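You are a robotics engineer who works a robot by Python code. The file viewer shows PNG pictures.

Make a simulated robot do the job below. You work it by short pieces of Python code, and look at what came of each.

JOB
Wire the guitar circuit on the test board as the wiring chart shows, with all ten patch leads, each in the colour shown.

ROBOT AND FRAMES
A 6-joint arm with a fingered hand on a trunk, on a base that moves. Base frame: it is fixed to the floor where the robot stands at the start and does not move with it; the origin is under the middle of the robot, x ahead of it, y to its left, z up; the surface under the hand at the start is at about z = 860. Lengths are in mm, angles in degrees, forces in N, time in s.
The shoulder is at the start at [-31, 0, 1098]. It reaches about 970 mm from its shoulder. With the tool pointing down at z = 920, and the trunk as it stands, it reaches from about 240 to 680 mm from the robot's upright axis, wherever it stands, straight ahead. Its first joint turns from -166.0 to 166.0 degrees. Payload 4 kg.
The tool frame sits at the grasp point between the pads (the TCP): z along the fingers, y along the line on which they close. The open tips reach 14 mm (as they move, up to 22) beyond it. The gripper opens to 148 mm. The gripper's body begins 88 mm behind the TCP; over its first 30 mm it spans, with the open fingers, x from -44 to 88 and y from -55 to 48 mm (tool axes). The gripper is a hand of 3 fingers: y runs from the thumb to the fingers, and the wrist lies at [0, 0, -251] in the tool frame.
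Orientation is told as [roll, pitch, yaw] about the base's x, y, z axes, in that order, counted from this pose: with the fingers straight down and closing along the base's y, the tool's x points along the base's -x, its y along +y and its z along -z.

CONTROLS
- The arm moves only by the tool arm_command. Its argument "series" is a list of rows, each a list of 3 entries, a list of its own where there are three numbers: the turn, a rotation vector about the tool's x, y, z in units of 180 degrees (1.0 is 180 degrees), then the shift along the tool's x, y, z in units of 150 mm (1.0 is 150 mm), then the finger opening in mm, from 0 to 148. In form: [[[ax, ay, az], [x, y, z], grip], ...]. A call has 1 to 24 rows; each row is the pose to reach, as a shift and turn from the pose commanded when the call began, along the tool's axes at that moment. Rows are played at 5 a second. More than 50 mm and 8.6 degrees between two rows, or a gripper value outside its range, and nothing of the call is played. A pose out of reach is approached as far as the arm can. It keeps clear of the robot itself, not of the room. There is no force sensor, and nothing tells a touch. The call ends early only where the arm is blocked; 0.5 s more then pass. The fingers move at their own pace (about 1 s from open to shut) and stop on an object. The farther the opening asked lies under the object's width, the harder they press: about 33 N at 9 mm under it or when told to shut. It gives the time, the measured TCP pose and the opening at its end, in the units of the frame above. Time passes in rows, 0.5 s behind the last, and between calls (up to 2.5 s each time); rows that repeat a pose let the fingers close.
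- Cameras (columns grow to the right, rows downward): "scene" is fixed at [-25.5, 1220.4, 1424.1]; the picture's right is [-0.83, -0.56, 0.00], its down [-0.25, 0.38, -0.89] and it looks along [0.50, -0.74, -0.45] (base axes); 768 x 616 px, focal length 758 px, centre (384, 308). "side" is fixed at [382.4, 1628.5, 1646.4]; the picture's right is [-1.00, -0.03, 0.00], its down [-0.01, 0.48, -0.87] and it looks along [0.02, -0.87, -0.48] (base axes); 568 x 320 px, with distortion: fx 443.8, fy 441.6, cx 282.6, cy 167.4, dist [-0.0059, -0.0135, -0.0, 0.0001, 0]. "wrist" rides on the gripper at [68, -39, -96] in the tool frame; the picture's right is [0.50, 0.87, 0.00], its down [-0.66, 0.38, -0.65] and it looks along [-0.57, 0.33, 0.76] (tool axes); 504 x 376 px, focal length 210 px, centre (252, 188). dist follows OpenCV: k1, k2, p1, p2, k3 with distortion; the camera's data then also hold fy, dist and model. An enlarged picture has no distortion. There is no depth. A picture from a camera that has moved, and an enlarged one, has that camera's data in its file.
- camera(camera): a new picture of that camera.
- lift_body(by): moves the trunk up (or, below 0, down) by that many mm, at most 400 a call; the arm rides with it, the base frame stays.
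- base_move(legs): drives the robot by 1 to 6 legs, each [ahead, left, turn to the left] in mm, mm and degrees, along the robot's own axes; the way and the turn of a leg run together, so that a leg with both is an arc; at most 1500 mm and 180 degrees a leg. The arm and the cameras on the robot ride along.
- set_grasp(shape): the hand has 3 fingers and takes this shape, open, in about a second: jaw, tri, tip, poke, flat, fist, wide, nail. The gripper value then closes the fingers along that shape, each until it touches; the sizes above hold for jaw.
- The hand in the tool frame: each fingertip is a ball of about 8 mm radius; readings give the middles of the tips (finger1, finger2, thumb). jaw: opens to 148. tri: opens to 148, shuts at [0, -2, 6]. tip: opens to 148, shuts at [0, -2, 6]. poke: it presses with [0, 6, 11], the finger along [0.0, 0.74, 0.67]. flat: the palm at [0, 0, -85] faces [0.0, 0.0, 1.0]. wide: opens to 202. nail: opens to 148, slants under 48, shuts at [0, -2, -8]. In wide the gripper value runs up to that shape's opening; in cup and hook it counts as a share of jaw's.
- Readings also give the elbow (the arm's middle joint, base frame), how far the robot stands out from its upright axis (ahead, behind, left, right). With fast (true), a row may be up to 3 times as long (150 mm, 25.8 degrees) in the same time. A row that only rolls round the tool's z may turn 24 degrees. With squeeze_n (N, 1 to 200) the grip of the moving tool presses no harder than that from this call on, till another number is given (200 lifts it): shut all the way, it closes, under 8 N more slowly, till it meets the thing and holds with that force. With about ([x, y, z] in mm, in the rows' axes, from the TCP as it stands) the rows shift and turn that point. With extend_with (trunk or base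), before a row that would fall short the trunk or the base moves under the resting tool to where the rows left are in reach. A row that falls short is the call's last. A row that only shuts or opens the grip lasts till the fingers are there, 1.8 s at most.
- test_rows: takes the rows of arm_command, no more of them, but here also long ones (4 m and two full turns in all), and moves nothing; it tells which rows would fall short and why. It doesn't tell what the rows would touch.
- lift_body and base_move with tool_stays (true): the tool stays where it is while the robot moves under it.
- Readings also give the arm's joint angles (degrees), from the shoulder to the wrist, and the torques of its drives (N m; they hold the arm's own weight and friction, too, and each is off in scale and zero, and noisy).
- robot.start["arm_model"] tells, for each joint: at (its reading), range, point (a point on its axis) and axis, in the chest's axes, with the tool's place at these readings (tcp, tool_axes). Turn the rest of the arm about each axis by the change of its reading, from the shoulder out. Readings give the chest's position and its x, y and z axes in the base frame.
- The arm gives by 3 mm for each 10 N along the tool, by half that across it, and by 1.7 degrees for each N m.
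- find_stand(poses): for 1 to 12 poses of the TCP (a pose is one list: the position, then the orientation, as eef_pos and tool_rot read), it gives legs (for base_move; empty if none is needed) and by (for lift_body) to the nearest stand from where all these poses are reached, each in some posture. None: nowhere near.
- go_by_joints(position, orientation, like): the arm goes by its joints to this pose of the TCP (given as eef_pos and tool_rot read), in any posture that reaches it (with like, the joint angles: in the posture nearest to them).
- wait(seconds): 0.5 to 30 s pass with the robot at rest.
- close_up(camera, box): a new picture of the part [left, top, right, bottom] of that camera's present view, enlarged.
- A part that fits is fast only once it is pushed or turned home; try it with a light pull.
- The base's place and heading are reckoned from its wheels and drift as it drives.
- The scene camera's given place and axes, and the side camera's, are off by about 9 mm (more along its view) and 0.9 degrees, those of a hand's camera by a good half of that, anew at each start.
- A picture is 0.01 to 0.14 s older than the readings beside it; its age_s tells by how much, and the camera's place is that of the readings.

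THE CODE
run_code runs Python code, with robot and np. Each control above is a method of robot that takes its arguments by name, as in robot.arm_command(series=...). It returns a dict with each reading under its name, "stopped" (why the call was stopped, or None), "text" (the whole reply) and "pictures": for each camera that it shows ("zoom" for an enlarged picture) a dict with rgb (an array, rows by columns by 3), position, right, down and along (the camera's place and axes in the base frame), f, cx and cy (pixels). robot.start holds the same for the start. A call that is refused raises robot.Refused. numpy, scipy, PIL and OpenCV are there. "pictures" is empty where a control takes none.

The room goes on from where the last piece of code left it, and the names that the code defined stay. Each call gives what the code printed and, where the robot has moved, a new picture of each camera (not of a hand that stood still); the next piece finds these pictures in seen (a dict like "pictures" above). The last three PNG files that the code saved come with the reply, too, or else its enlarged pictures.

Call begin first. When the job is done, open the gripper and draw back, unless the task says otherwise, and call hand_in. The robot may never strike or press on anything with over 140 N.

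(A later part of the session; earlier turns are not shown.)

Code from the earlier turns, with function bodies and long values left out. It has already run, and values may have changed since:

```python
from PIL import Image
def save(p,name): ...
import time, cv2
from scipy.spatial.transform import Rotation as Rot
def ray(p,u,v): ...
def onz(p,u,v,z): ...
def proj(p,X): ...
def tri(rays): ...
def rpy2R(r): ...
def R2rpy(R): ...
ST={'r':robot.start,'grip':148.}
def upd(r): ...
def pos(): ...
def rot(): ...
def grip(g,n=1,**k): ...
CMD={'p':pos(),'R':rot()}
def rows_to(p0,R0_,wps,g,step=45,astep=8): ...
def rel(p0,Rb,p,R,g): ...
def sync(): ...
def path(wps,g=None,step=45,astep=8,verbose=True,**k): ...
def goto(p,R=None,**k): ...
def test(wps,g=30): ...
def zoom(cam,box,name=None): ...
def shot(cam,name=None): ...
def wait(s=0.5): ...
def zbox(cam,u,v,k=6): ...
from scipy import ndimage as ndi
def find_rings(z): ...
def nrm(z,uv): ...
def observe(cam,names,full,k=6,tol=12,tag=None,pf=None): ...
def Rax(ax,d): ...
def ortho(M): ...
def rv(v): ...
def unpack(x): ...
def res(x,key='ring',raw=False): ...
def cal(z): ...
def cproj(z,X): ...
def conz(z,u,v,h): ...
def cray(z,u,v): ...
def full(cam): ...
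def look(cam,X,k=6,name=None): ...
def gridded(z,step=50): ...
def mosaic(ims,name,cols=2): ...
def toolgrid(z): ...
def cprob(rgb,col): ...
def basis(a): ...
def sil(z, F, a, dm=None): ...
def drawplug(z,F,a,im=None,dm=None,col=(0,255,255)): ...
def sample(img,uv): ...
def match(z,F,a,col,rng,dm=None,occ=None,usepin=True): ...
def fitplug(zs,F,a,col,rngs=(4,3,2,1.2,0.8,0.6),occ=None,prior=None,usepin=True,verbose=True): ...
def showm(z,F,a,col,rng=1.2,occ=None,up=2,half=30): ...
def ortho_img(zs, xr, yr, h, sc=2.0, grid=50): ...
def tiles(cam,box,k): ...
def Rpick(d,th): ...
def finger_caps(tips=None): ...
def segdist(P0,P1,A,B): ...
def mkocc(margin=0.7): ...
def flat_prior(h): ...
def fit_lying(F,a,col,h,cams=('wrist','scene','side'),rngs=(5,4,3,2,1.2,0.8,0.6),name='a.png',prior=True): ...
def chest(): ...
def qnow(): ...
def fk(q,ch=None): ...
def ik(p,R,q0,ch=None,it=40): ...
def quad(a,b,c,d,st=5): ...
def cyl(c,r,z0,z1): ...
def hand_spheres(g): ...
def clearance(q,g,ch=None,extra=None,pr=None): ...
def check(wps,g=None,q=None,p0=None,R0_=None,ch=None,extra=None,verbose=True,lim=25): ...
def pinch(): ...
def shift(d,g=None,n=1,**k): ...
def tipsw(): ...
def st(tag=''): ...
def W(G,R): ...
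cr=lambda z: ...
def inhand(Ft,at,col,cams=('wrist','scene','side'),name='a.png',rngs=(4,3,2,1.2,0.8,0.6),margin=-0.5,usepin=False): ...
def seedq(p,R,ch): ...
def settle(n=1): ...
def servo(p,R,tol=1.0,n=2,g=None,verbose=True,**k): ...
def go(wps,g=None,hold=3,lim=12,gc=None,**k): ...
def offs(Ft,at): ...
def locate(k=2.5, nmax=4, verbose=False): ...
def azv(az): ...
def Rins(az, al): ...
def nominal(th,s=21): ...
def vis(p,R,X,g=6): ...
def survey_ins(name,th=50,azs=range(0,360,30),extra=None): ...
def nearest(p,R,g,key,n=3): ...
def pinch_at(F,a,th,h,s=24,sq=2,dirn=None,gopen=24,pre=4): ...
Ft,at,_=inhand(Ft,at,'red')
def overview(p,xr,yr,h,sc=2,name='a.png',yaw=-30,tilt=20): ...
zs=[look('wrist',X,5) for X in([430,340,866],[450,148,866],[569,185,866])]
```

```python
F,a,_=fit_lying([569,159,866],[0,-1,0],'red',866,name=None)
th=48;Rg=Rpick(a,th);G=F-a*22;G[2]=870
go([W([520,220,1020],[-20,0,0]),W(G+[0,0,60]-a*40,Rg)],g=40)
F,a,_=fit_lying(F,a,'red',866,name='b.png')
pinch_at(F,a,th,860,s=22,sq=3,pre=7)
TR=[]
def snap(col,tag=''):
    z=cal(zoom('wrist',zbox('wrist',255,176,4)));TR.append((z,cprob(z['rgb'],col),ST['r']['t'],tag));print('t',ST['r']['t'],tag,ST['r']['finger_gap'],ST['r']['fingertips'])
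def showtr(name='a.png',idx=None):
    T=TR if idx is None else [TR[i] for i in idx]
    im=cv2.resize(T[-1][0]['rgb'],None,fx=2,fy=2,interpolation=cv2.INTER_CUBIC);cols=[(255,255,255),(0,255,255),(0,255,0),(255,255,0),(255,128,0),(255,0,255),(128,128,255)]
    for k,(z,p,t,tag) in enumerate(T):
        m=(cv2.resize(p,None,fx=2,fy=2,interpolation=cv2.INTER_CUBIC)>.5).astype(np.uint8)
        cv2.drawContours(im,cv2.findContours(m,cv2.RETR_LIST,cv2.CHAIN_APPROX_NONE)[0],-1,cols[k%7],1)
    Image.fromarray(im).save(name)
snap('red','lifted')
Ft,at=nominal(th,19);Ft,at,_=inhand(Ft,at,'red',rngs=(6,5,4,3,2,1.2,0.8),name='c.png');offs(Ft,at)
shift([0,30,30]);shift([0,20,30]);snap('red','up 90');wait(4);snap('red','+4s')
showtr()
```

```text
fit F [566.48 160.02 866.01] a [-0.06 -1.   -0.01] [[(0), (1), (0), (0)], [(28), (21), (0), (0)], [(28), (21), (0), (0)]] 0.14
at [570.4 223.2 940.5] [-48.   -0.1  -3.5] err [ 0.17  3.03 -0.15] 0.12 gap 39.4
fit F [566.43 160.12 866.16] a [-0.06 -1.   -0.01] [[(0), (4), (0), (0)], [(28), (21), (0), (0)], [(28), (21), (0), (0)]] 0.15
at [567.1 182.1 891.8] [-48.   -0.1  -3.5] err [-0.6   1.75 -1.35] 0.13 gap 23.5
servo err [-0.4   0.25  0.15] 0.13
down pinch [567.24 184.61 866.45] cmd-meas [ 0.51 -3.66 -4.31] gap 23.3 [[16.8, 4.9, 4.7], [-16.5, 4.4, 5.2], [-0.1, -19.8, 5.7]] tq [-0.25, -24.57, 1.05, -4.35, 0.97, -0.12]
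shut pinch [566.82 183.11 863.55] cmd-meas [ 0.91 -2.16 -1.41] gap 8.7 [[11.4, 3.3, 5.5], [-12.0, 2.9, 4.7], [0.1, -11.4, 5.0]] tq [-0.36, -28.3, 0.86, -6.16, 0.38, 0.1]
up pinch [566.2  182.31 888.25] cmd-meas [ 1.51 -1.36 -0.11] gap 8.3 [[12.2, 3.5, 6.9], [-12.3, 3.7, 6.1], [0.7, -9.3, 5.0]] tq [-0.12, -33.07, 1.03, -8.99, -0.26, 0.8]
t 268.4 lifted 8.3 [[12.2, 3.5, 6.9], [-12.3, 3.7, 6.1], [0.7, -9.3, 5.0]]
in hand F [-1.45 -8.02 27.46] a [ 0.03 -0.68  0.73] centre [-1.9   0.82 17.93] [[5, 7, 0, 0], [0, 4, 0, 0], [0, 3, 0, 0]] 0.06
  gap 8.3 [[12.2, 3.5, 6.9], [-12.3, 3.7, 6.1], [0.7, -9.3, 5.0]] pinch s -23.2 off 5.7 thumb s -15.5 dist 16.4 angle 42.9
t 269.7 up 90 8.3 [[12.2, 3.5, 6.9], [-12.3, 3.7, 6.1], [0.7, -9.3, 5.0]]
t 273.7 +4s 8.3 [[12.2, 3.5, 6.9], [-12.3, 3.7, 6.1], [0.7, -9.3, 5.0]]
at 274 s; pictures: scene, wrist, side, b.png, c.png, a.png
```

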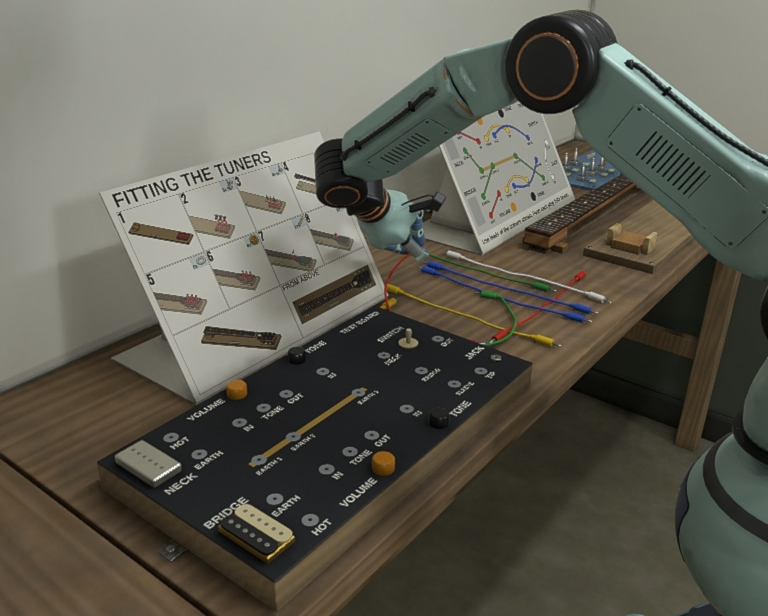

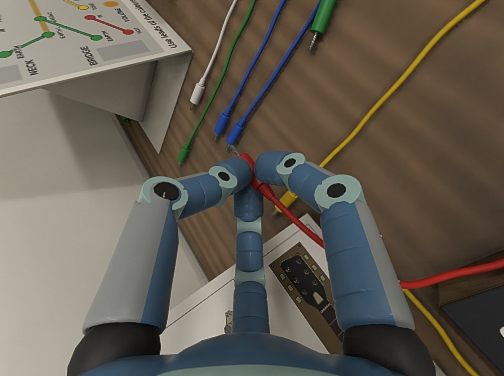

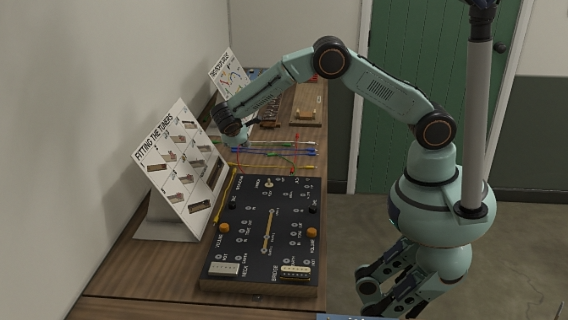

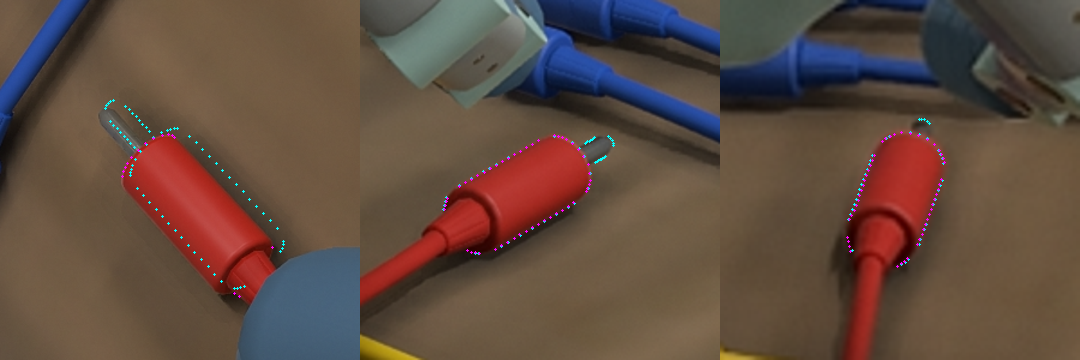

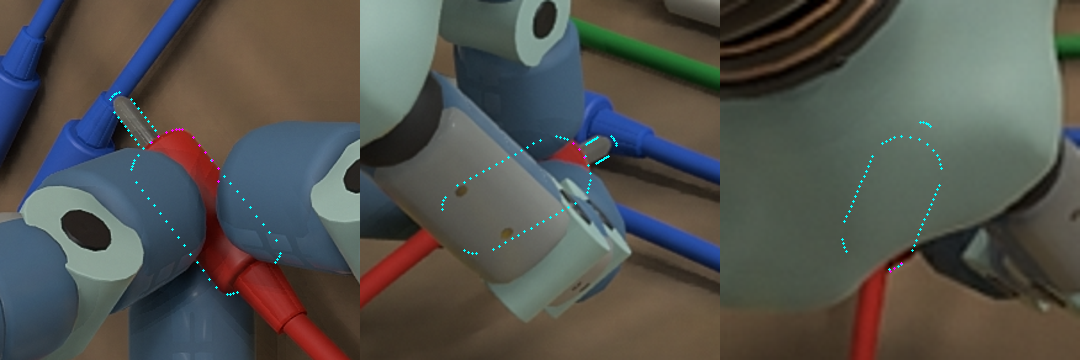

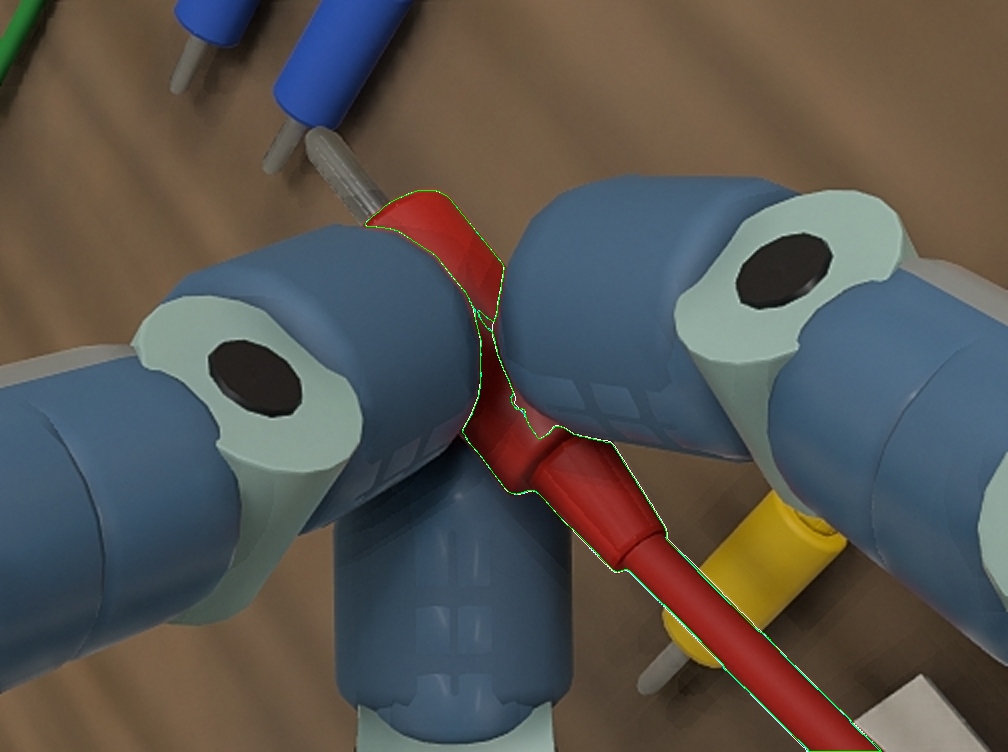

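```python
go([W([540,270,1000],[-24,0,0])],step=20,astep=4,hold=0,gc=10);snap('red','pitch -24')
go([W([520,310,1030],[0,0,0])],step=20,astep=4,hold=0,gc=10);snap('red','pitch 0')
go([W([510,360,1060],[20,0,0])],step=20,astep=4,hold=0,gc=10);snap('red','pitch 20')
showtr(idx=[2,3,4,5])
```

```text
at [ 539.7  265.8 1009.1] [-24.1  -0.1   0.2] err [-0.3   1.51  0.54] 0.24 gap 8.3
t 275.4 pitch -24 8.3 [[12.2, 3.5, 6.9], [-12.3, 3.7, 6.1], [0.7, -9.3, 5.0]]
at [ 520.1  301.7 1035.2] [ 0.   0.1 -0.1] err [ 0.1  0.4 -0.3] 0.14 gap 8.3
t 276.9 pitch 0 8.3 [[12.2, 3.5, 6.9], [-12.3, 3.7, 6.1], [0.7, -9.3, 5.0]]
at [ 510.4  350.  1063.7] [19.9  0.2 -0.2] err [0.4  0.06 1.51] 0.3 gap 8.3
t 278.4 pitch 20 8.3 [[12.2, 3.5, 6.9], [-12.2, 5.0, 6.5], [0.7, -9.3, 5.0]]
at 278 s; pictures: scene, wrist, side, a.png
```

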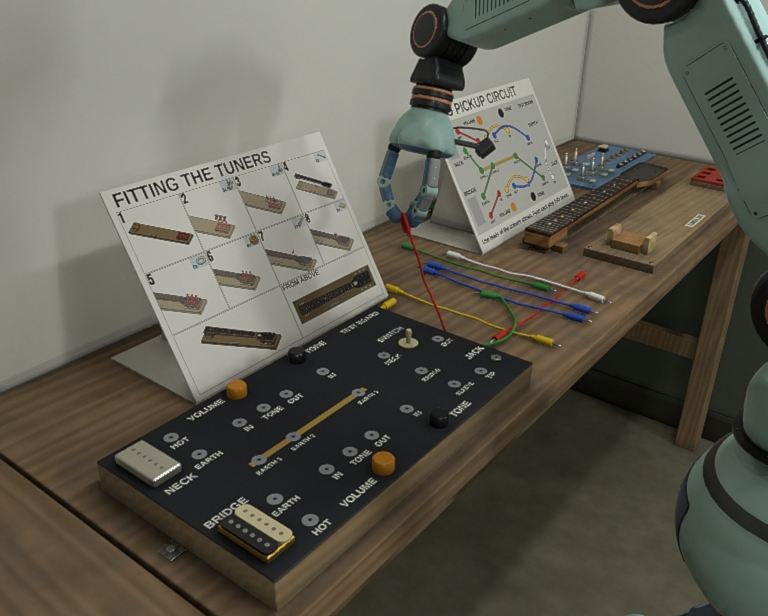

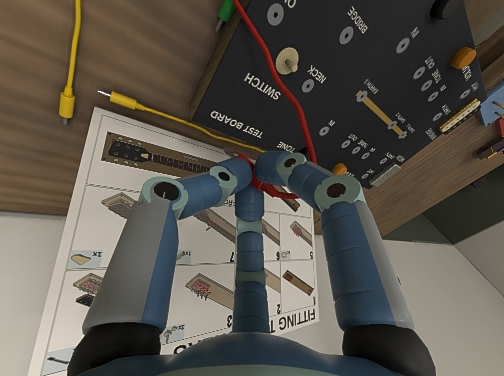

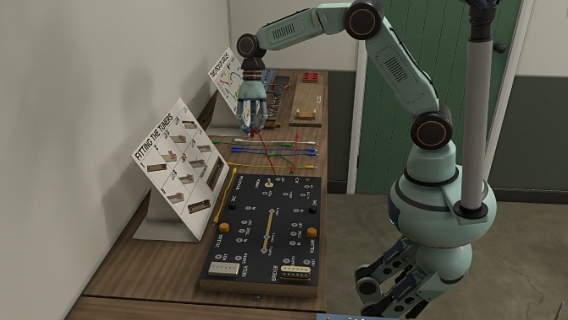

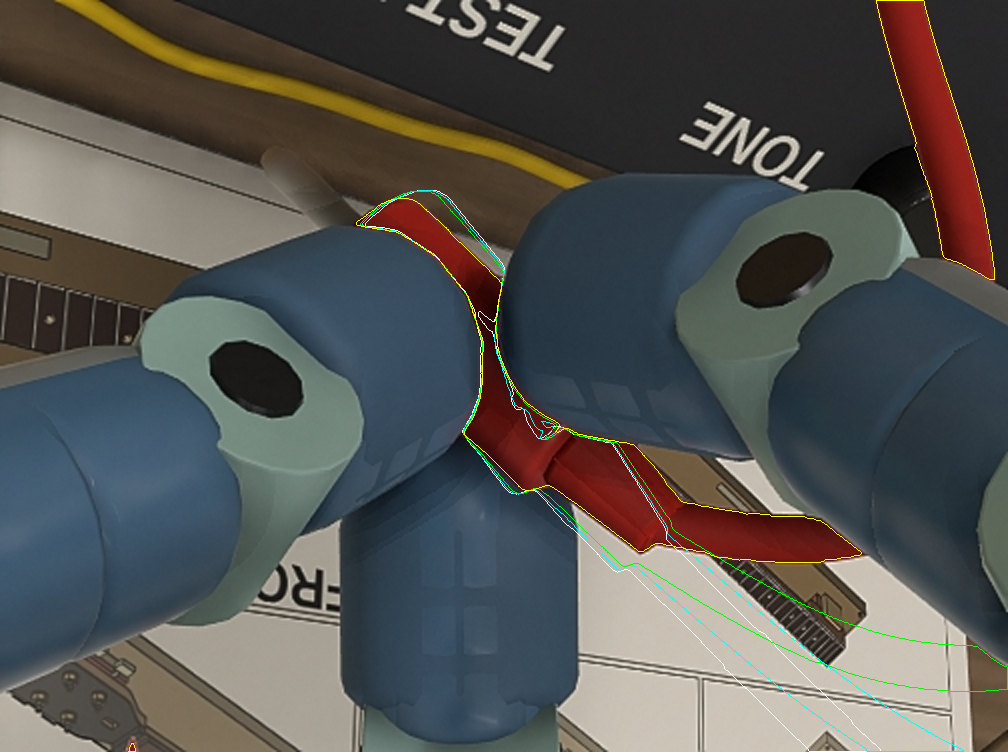

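```python
go([W([520,310,1030],[0,0,0]),W([540,260,980],[-24,0,0]),W([560,200,900],[-40,0,0]),W([560,188,872],[-40,0,0])],step=20,astep=4,hold=1,gc=10);snap('red','down')
grip(26,4);shift([0,30,45],n=3)
F,a,_=fit_lying([560,166,866],[0,-1,0],'red',866,cams=['wrist'],name='b.png',rngs=(8,6,4,3,2,1.2,.8))
```

```text
at [559.6 186.7 881.7] [-40.1   0.   -0.2] err [-0.4   1.83 -0.11] 0.22 gap 0.1
t 283.9 down 0.1 [[5.2, 4.6, 7.7], [-7.2, 4.2, 6.2], [-0.5, -7.1, 5.0]]
fit F [560. 166. 866.] a [ 0. -1.  0.] [[0, 0, 0, 0]] 0.0
at 286 s; pictures: scene, wrist, side, b.png
```

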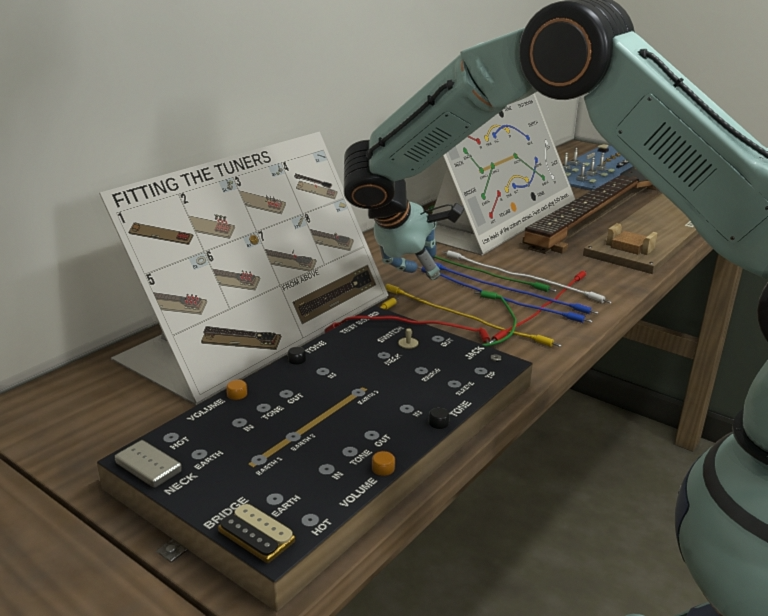

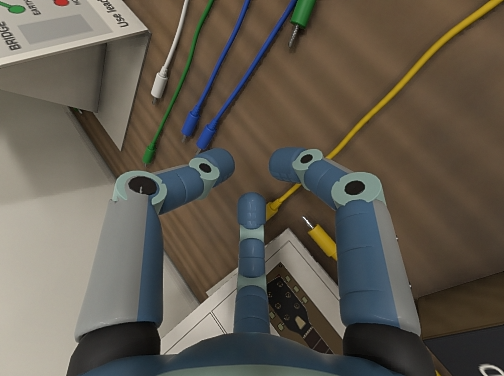

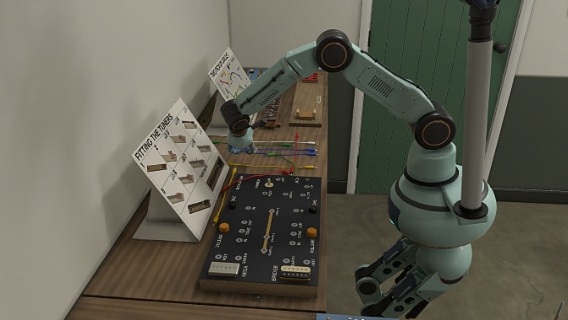

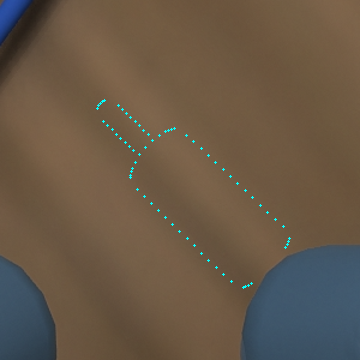

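```python
go([W([520,260,1020],[-10,0,0])],g=40)
im=overview([440,400,1140],(250,700),(200,640),900,sc=1.6,name=None)
z=look('scene',[560,480,900],4);z2=look('side',[500,430,900],4.5)
mosaic([im,z],'a.png');save(z2,'b.png')
```

```text
at [ 518.6  254.1 1029.2] [-10.   0.   0.] err [-1.4   1.71  2.27] 0.0 gap 39.7
at [ 439.6  401.4 1140.4] [-10.4  17.3 -31.4] err [-0.4  1.4  0.4] 0.22 gap 147.8
at 290 s; pictures: scene, wrist, side, a.png, b.png
```

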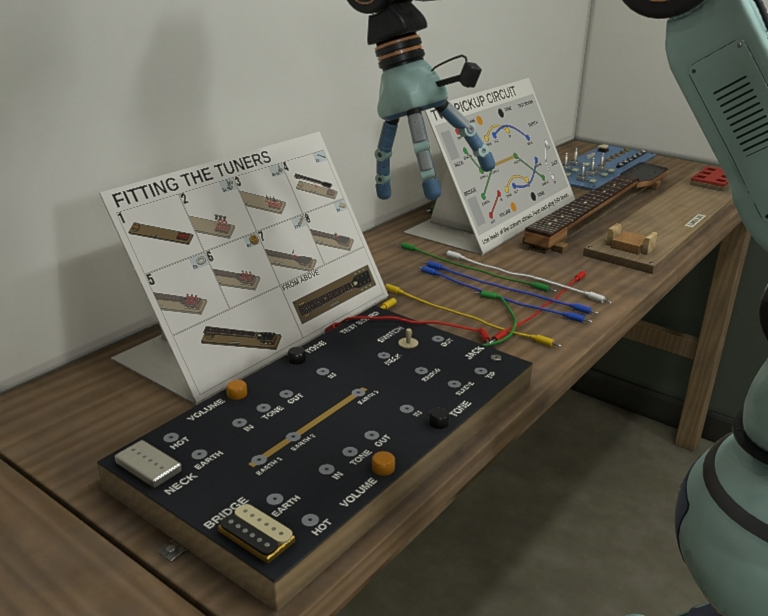

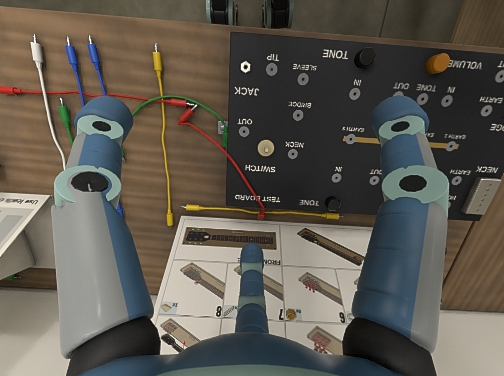

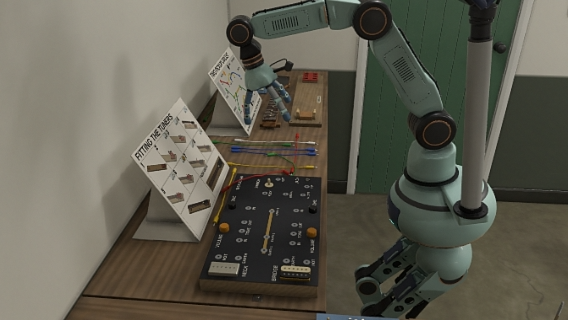

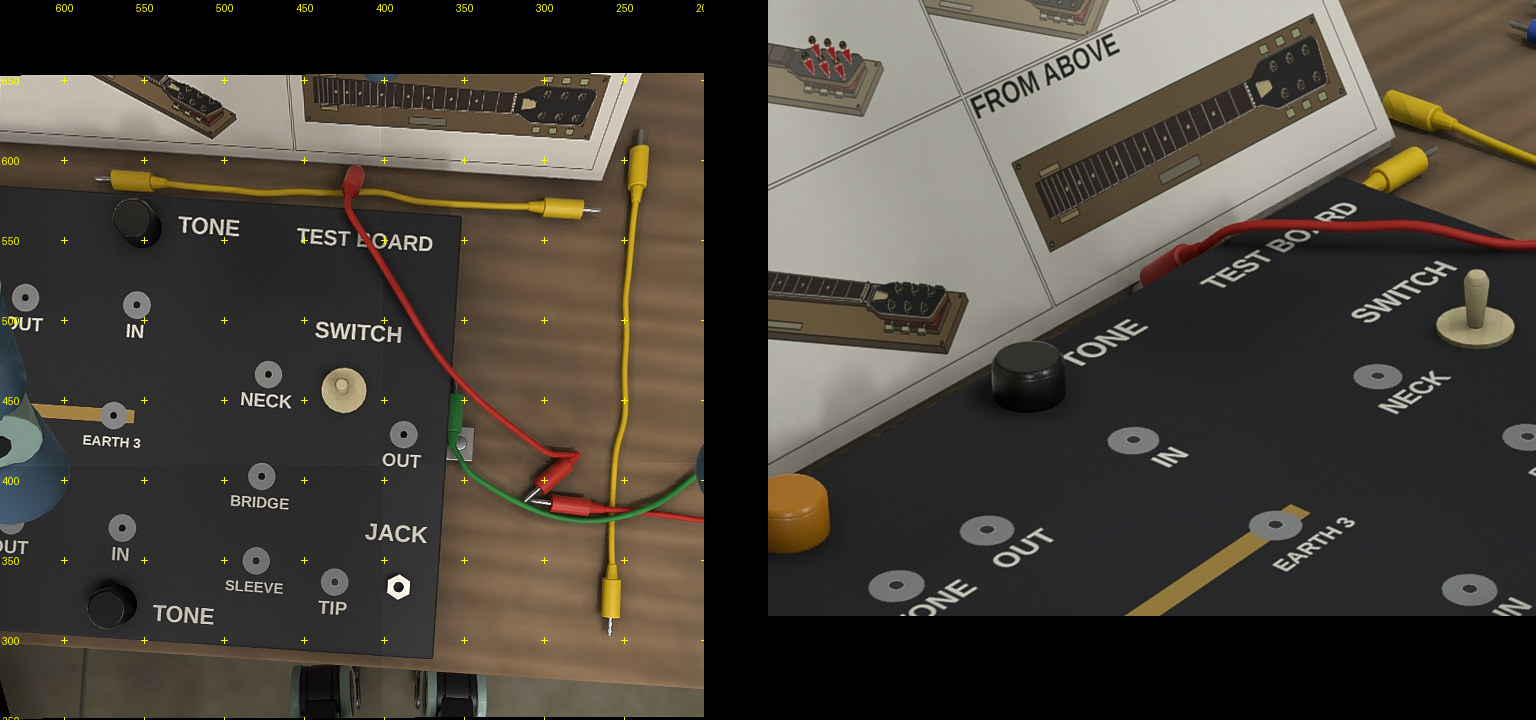

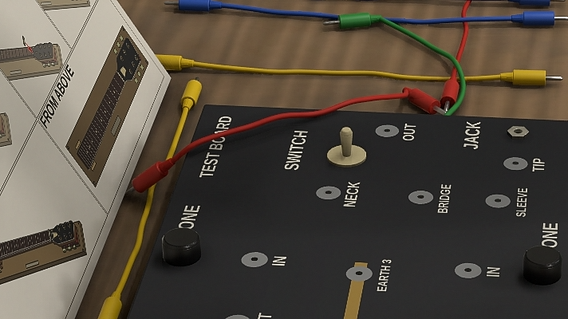

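```python
zw=look('wrist',[598,420,885],6);zs_=look('scene',[598,420,885],6);zd=look('side',[598,420,885],6)
mosaic([gridded(zw),gridded(zd)],'b.png')
rear=tri([ray(z2,160,168),ray(z,418,256)]);print(rear)
tipp=tri([ray(z2,128,190),ray(z,364,293)]);print(tipp)
a=tipp[0]-rear[0];print(np.linalg.norm(a));a/=np.linalg.norm(a)
F,a,info=fitplug([zw,zs_,zd],rear[0]+26*a,a,'red',usepin=False)
mosaic([showm(q,F,a,'red',1.5)[0] for q in(zw,zs_,zd)],'a.png',3)
print('tip',F+14*a,'rear',F-26*a,'relief',F-36*a)
e=[onz(z,*uv,900) for uv in[(573,181),(400,272),(100,440)]];print(e)
```

```text
(array([590.28, 420.08, 885.53]), [np.float64(0.10774376936536784), np.float64(0.10774376936561059)])
(array([614.  , 423.21, 865.78]), [np.float64(2.2333891118826847), np.float64(2.2333891118827744)])
31.0257075264965
fit F [607.21 419.1  869.49] a [ 0.75 -0.13 -0.65] [[(27), (17), (0), (0)], [(14), (11), (0), (0)], [(28), (21), (0), (0)]] 0.25
tip [617.67 417.31 860.36] rear [587.79 422.41 886.45] relief [580.31 423.68 892.98]
[array([561.9 , 356.65, 900.  ]), array([571.82, 455.  , 900.  ]), array([582.15, 606.03, 900.  ])]
at 290 s; pictures: b.png, a.png
```

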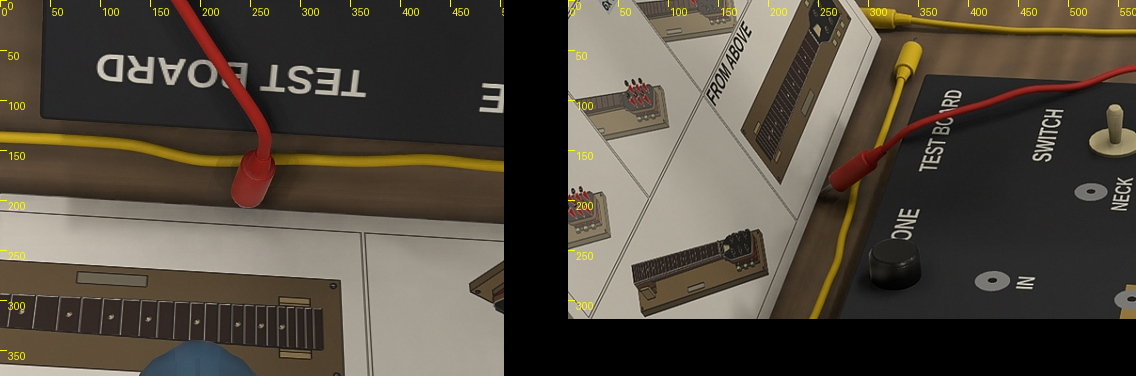

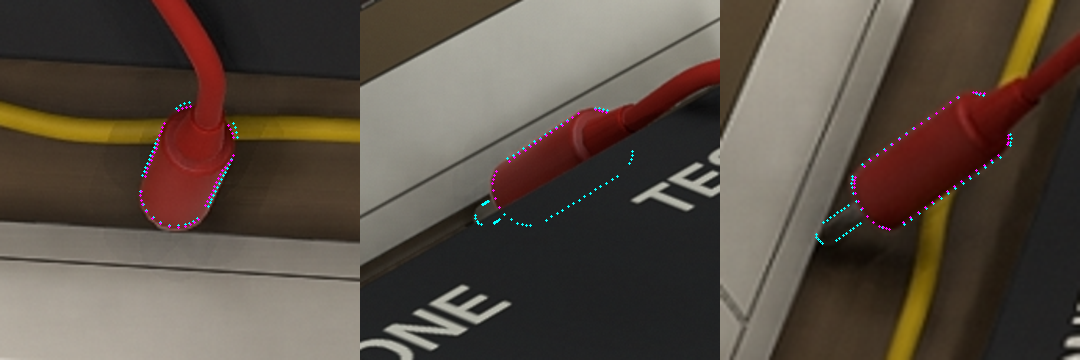

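```python
TOP={'thumb':np.eye(3),'f2':Rax('z',120),'f1':Rax('z',240)}
def grasp_pose(F,a,th,s=20,off=4,top='thumb',az=None):
    d=np.array([a[0],a[1],0]);d/=np.linalg.norm(d);nin=np.array([0,0,1.])-a*a[2];nin/=np.linalg.norm(nin)
    Rb=Rpick(d if az is None else azv(az),th);G=F-a*s-nin*off
    return G-Rb@[0,7.6,6],Rb@TOP[top]
pg,Rg=grasp_pose(F,a,10,s=19,off=4,top='f2',az=-7)
print(pg,R2rpy(Rg))
check([(pg+[-20,0,120],Rg),(pg+[0,0,45],Rg),(pg+[2,0,0],Rg)],g=26)
go([(pg+[-30,0,120],Rg),(pg+[-5,0,50],Rg)],g=26)
F,a,info=fit_lying(F,a,'red',0,prior=False,rngs=(3,2,1.2,.8))
```

```text
[596.84 421.17 886.08] [  5.04  -8.65 -37.38]
0 q [ -3.  26.  84.  -3.  52. -48.]  {}
1 q [ -3.  34.  82.  -3.  45. -48.]  {'stand2': 21, 'board': 17}
2 q [ -3.  38.  83.  -3.  40. -47.]  {'stand2': -2, 'table': 9, 'board': -4}
at [587.1 422.4 938.6] [  5.1  -8.7 -37.2] err [-4.74  1.23  2.52] 0.21 gap 27.1
fit F [607.26 419.07 868.61] a [ 0.73 -0.09 -0.67] [[(20), (9), (0), (0)], [(13), (10), (0), (0)], [(28), (21), (0), (0)]] 0.29
at 292 s; pictures: scene, wrist, side, a.png
```

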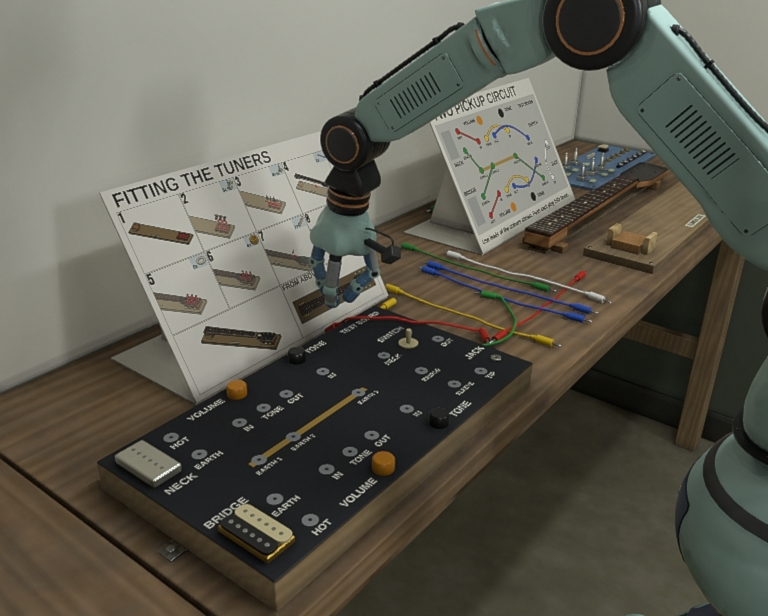

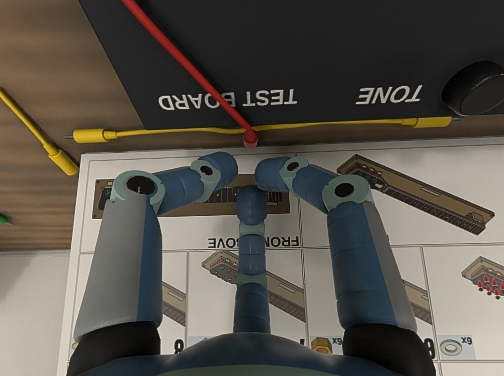

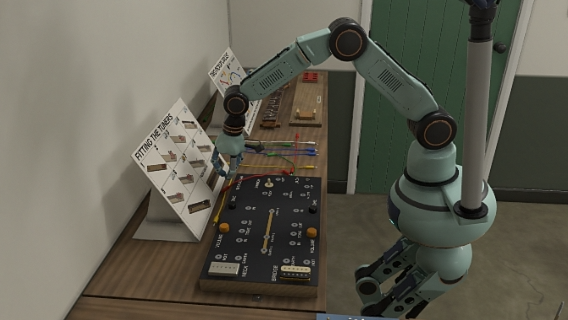

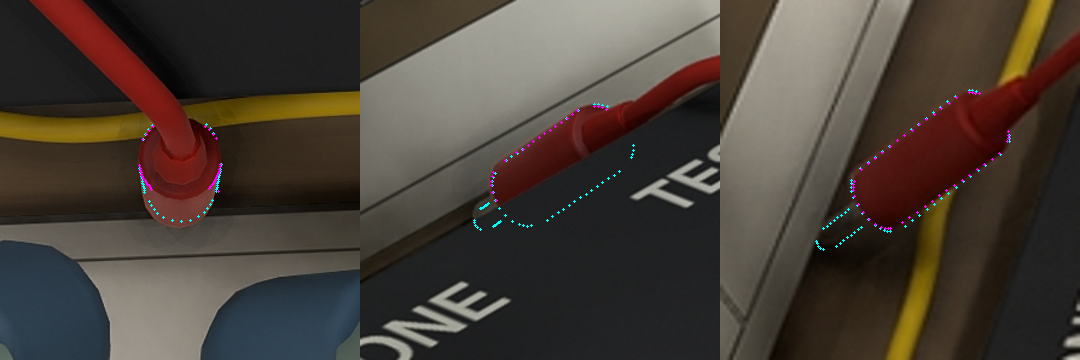

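```python
F=np.array([607.2,419.1,869.5]);a=np.array([0.75,-0.11,-0.65]);a/=np.linalg.norm(a)
pg,Rg=grasp_pose(F,a,10,s=19,off=4.5,top='f2',az=-7)
path([(pg+[0,0,28],Rg)]*3,g=23,step=15);servo(pg+[0,0,28],Rg)
shift([0,0,-14],n=2);shift([0,0,-14],n=3);print(pos()-pg,ST['r']['fingertips'],ST['r']['joint torques'])
z1=look('wrist',pos(),3)
grip(0,5,squeeze_n=5);print(ST['r']['finger_gap'],ST['r']['fingertips'])
z2=look('wrist',pos(),3)
path([(CMD['p']+[-3,0,15],None),(CMD['p']+[-10,0,35],None),(CMD['p']+[-25,0,60],None)]);print(ST['r']['finger_gap'],ST['r']['fingertips'])
z3=look('wrist',pos(),3)
mosaic([z1,z2,z3],'b.png',3)
Ft,at,_=inhand(Rg.T@(F-pg),Rg.T@a,'red',rngs=(6,5,4,3,2,1.2,.8));print(np.degrees(np.arccos(at[2])))
```

```text
at [596.2 422.4 915.2] [  5.1  -8.7 -37.2] err [-0.23  1.57  1.52] 0.21 gap 22.1
servo err [0.07 0.97 0.12] 0.21
[ 2.67 -0.13  4.32] [[15.5, 10.7, 5.6], [-15.8, 9.1, 7.4], [-0.1, -18.1, 4.8]] [-1.07, -22.85, 1.09, -3.39, 0.16, 1.37, -0.06]
10.4 [[11.0, 7.8, 5.6], [-11.5, 6.3, 6.3], [-0.7, -12.7, 6.2]]
at [572.5 418.1 946.7] [  5.1  -8.7 -37.3] err [ 0.52 -1.34  0.8 ] 0.12 gap 8.8
8.8 [[11.9, 7.1, 5.2], [-11.7, 7.5, 6.5], [-0.2, -12.8, 5.6]]
code19:20: RuntimeWarning: invalid value encountered in sqrt
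  def rad(r,sg): c=r/dist;return c*wp+sg*np.sqrt(1-c*c)*n
in hand F [-3.89  4.55 19.99] a [-0.47  0.36  0.8 ] centre [ 2.28 -0.1   9.54] [[20, 7, 0, 0], [4, 3, 0, 0], [2, 9, 0, 0]] 0.21
36.50025162662519
at 299 s; pictures: scene, wrist, side, b.png, a.png
```

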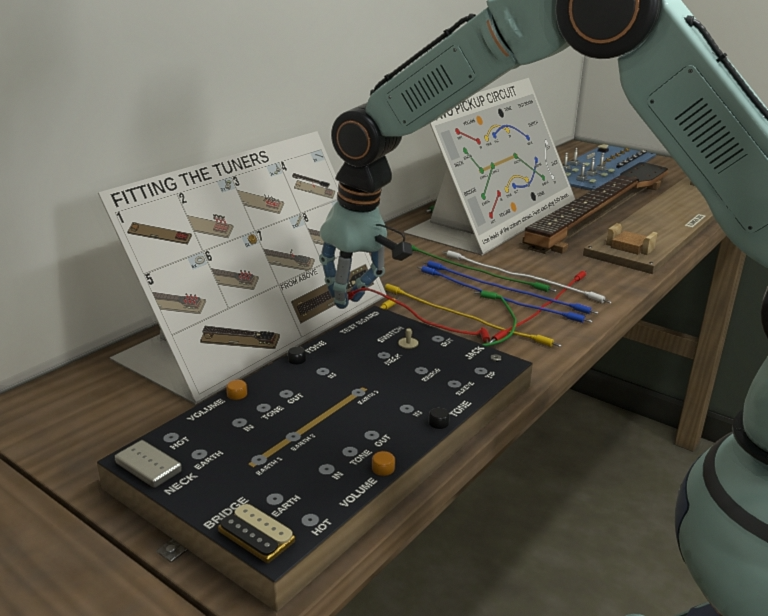

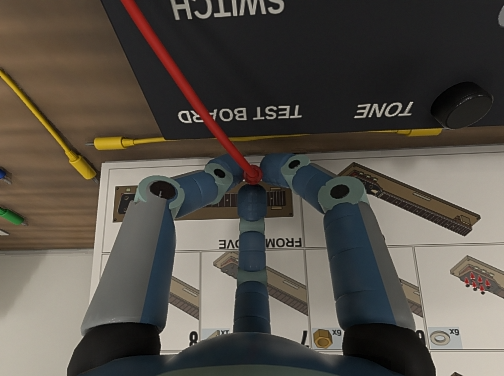

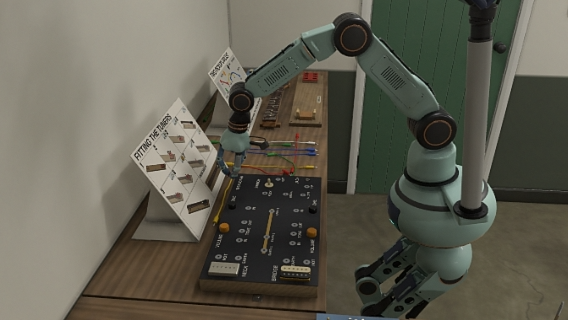

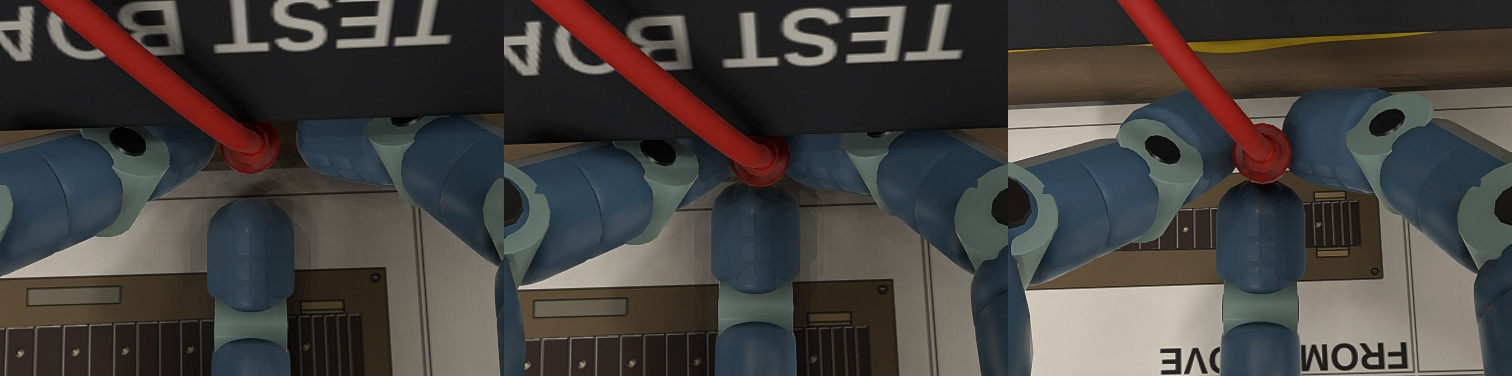

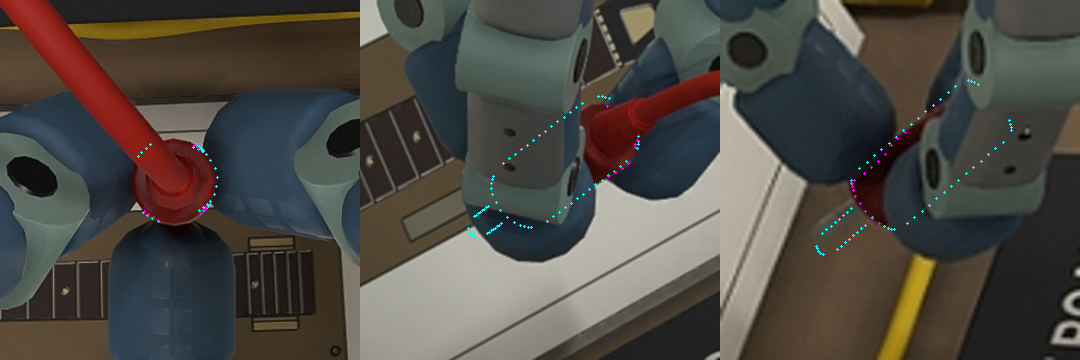

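```python
shift([-35,20,0],n=2)
ims=[]
for sq in(10,20):
    grip(0,5,squeeze_n=sq);print(sq,ST['r']['finger_gap'],ST['r']['fingertips'])
    Ft,at,_=inhand(Ft,at,'red',rngs=(6,5,4,3,2,1.2,.8),name='a.png' if sq==20 else 'b.png');print(np.degrees(np.arccos(at[2])))
```

```text
10 9.3 [[10.5, 6.6, 5.9], [-12.0, 6.3, 5.5], [-0.5, -11.8, 5.9]]
in hand F [-1.11  4.85 18.45] a [-0.41  0.39  0.82] centre [ 4.28 -0.24  7.77] [[11, 5, 0, 0], [5, 3, 0, 0], [4, 8, 0, 0]] 0.34
34.73824211454256
20 9.7 [[10.5, 6.6, 5.9], [-10.3, 5.7, 5.3], [-0.1, -12.2, 4.6]]
in hand F [-3.75  1.86 18.62] a [-0.5   0.25  0.83] centre [ 2.78 -1.42  7.87] [[1, 8, 0, 0], [4, 3, 0, 0], [1, 8, 0, 0]] 0.24
34.226952039190145
at 302 s; pictures: scene, wrist, side, b.png, a.png
```

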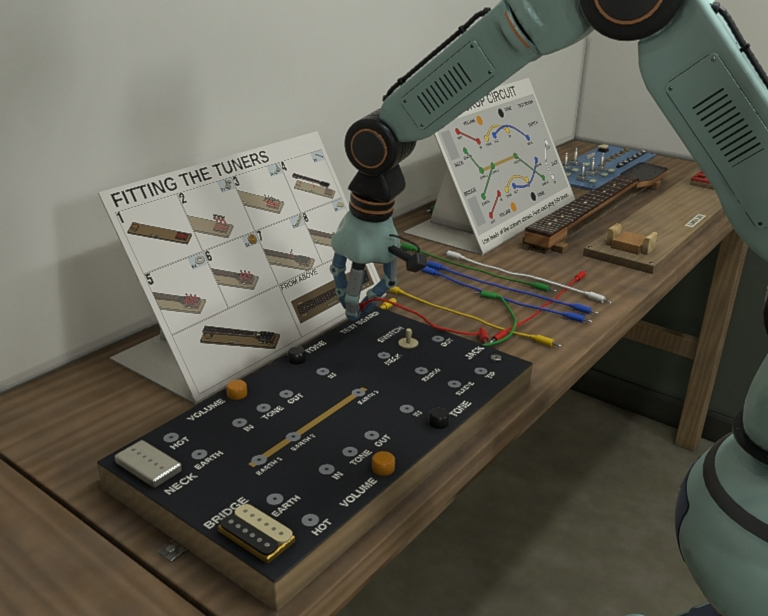

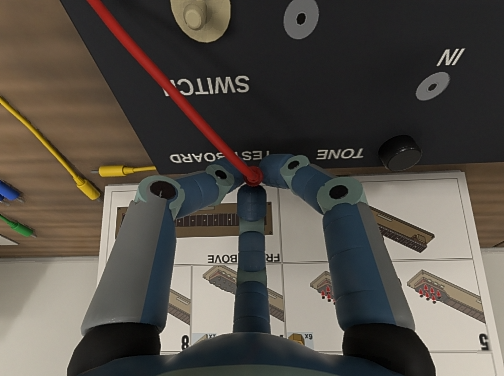

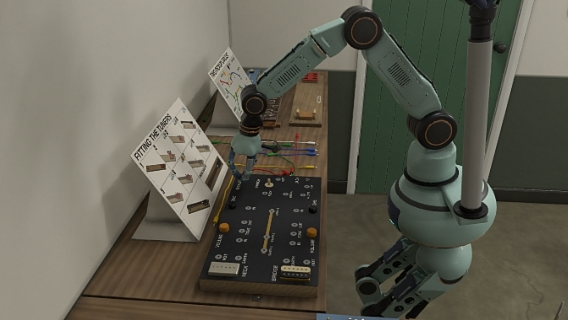

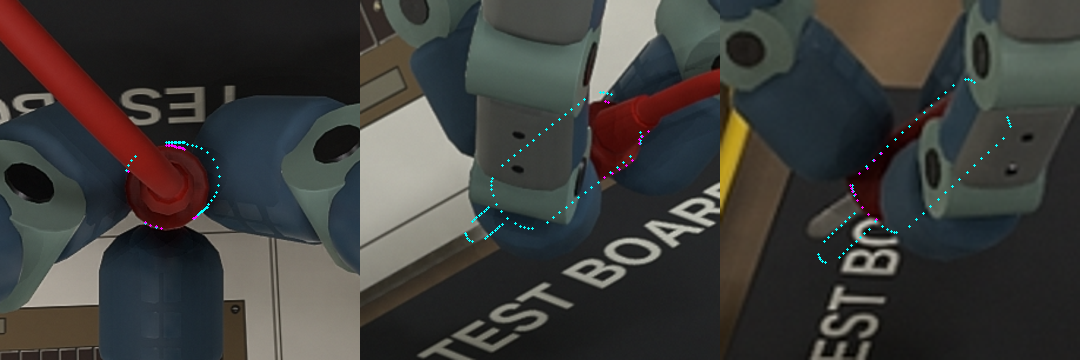

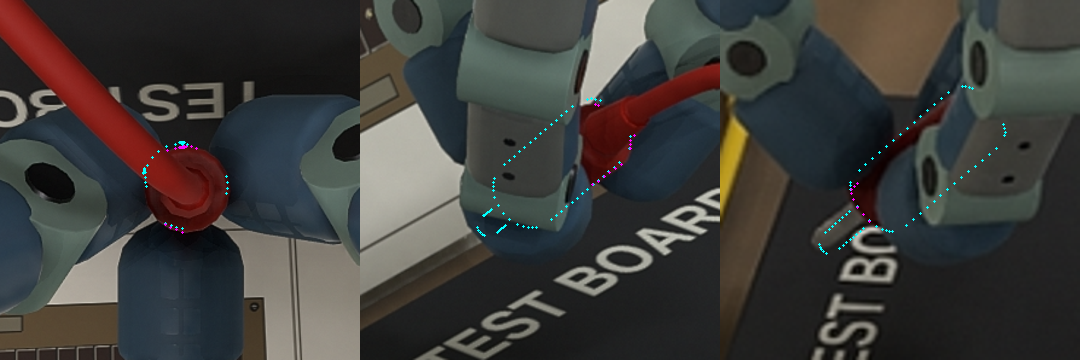

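```python
TR=[];snap('red','start')
def spath(p0,p1,n):  # smooth steps
    t=(1-np.cos(np.linspace(0,np.pi,n+1)[1:]))/2;return [p0+(p1-p0)*u for u in t]
def smooth(p,R=None,v=30,w=6,g=None,hold=2,chk=True,gc=12,**k):
    p=np.array(p,float);R=CMD['R'] if R is None else (rpy2R(R) if np.ndim(R)==1 else R)
    if chk:
        ok,c,q=check([(p,R)],g=gc,verbose=False)
        if not ok or min(vv for kk,vv in c.items() if kk not in('table','board'))<2 or min(c['table'],c['board'])<-8: check([(p,R)],g=gc);raise RuntimeError('check failed')
    rvv=Rot.from_matrix(CMD['R'].T@R).as_rotvec()
    n=int(np.ceil(1.57*max(np.linalg.norm(p-CMD['p'])/v,np.degrees(np.linalg.norm(rvv))/w)))+1
    t=(1-np.cos(np.linspace(0,np.pi,n+1)[1:]))/2
    wps=[(CMD['p']+(p-CMD['p'])*u,CMD['R']@Rot.from_rotvec(rvv*u).as_matrix()) for u in t]
    return path(wps+[wps[-1]]*hold,g=g,**k)
smooth([500,330,1060],[0,0,-37]);snap('red','1060')
smooth([470,290,1240],[0,0,-120]);snap('red','1240')
showtr('b.png')
z=look('scene',pos()+[0,0,-140],2,'a.png')
```

```text
t 302.4 start 9.7 [[10.5, 6.6, 5.9], [-10.3, 5.7, 5.3], [-0.1, -12.2, 4.6]]
at [ 498.9  334.2 1061. ] [ -0.1   0.  -36.9] err [-1.1  4.2  1. ] 0.14 gap 9.6
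t 304.9 1060 9.6 [[10.5, 6.6, 5.9], [-10.3, 5.7, 5.3], [-0.1, -12.2, 4.6]]
at [ 469.2  293.3 1239.4] [   0.    -0.1 -119.8] err [-0.8  3.3 -0.6] 0.22 gap 10.3
t 310.2 1240 10.3 [[10.5, 6.6, 5.9], [-10.3, 5.7, 5.3], [-0.1, -12.2, 4.6]]
at 311 s; pictures: scene, wrist, side, b.png, a.png
```

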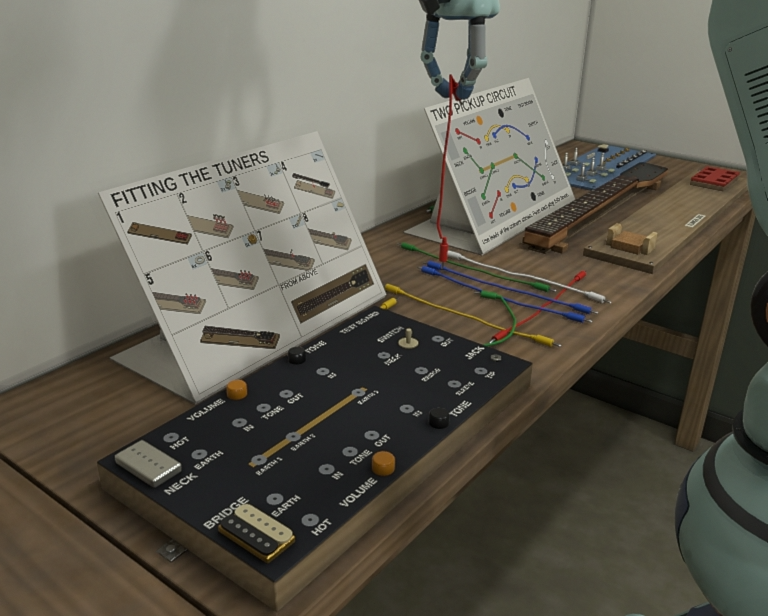

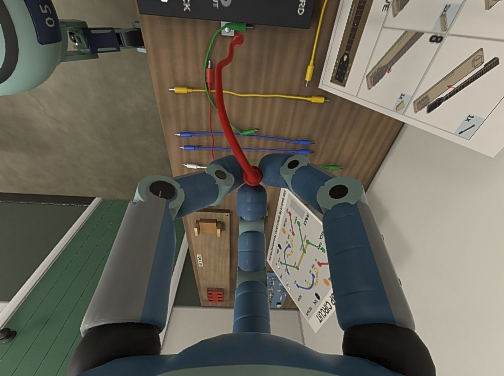

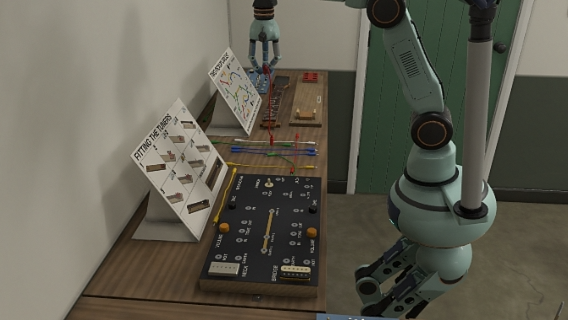

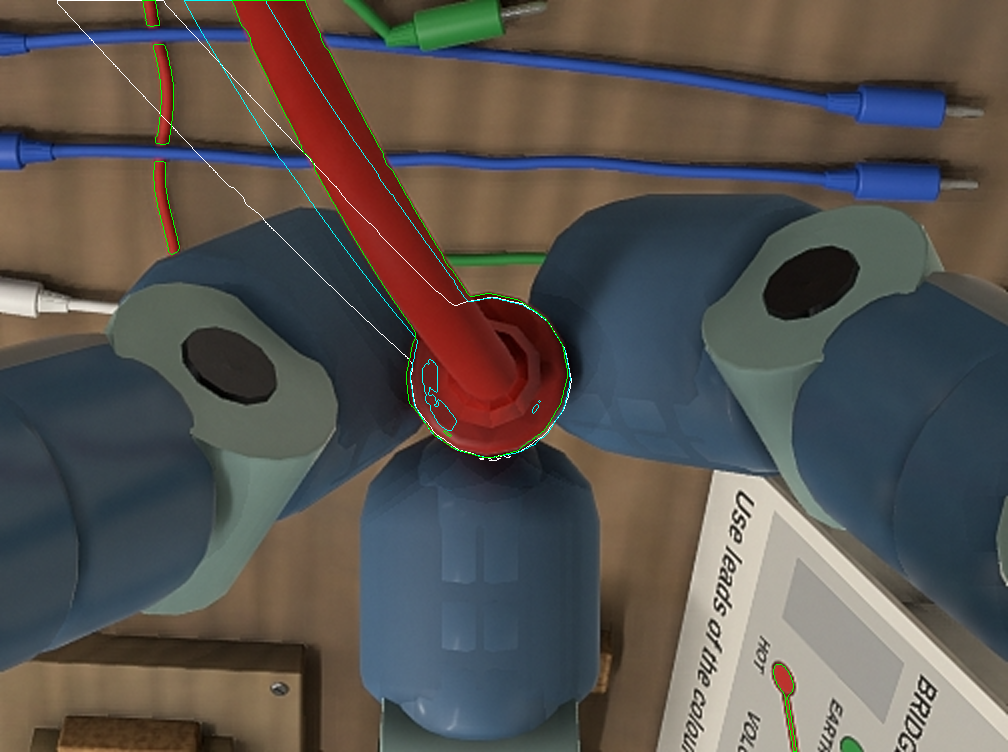

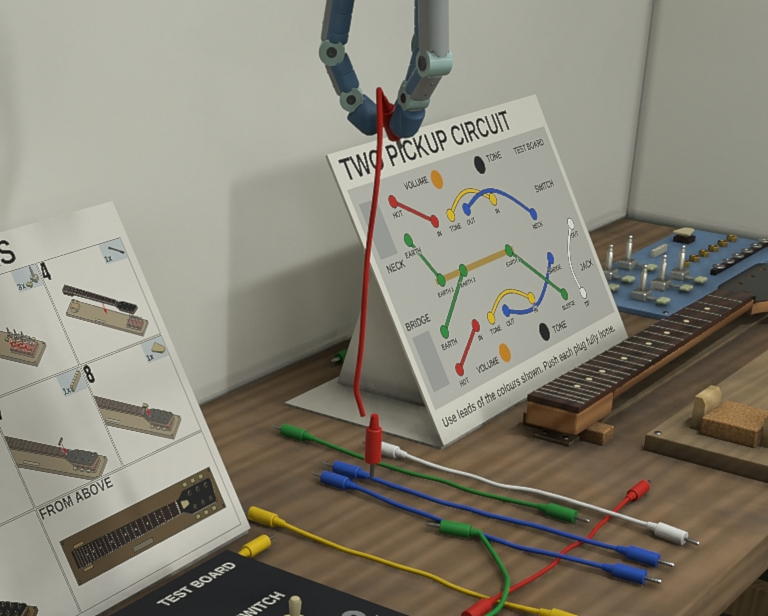

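```python
smooth([480,530,1235],None,v=25);wait(1)
def blob(z,col,minarea=60):
    m=cprob(z['rgb'],col)>.5;dt=ndi.distance_transform_edt(m);return m,dt
def find_plug(z,col,X,rad=80):
    # centre of the thickest part of that colour near X
    m,dt=blob(z,col);sc=z['f']/((X-z['position'])@z['along']);c=proj(z,X)
    thick=dt>3.9*sc;lab,n=ndi.label(thick);out=[]
    for i in range(1,n+1):
        yy,xx=np.nonzero(lab==i);uv=np.array([xx.mean()+.5,yy.mean()+.5]);d=np.linalg.norm(uv-c)/sc
        if d<rad and len(xx)>8*sc*sc: out.append((d,uv))
    return min(out,key=lambda t:t[0])[1] if out else None
X=pos()+[0,40,-255];zs=[look(c,X,4) for c in('scene','side')]
Xh=tri([ray(q,*find_plug(q,'red',X)) for q in zs]);print(Xh,Xh[0]-pos())
mosaic(zs,'a.png')
```

```text
at [ 479.3  531.6 1235.9] [   0.    -0.1 -119.8] err [-0.7  1.6  0.9] 0.22 gap 9.5
(array([ 454.1 ,  588.14, 1011.97]), [np.float64(0.49578144565266824), np.float64(0.495781445652675)]) [ -25.1    56.54 -223.93]
at 319 s; pictures: scene, wrist, side, a.png
```

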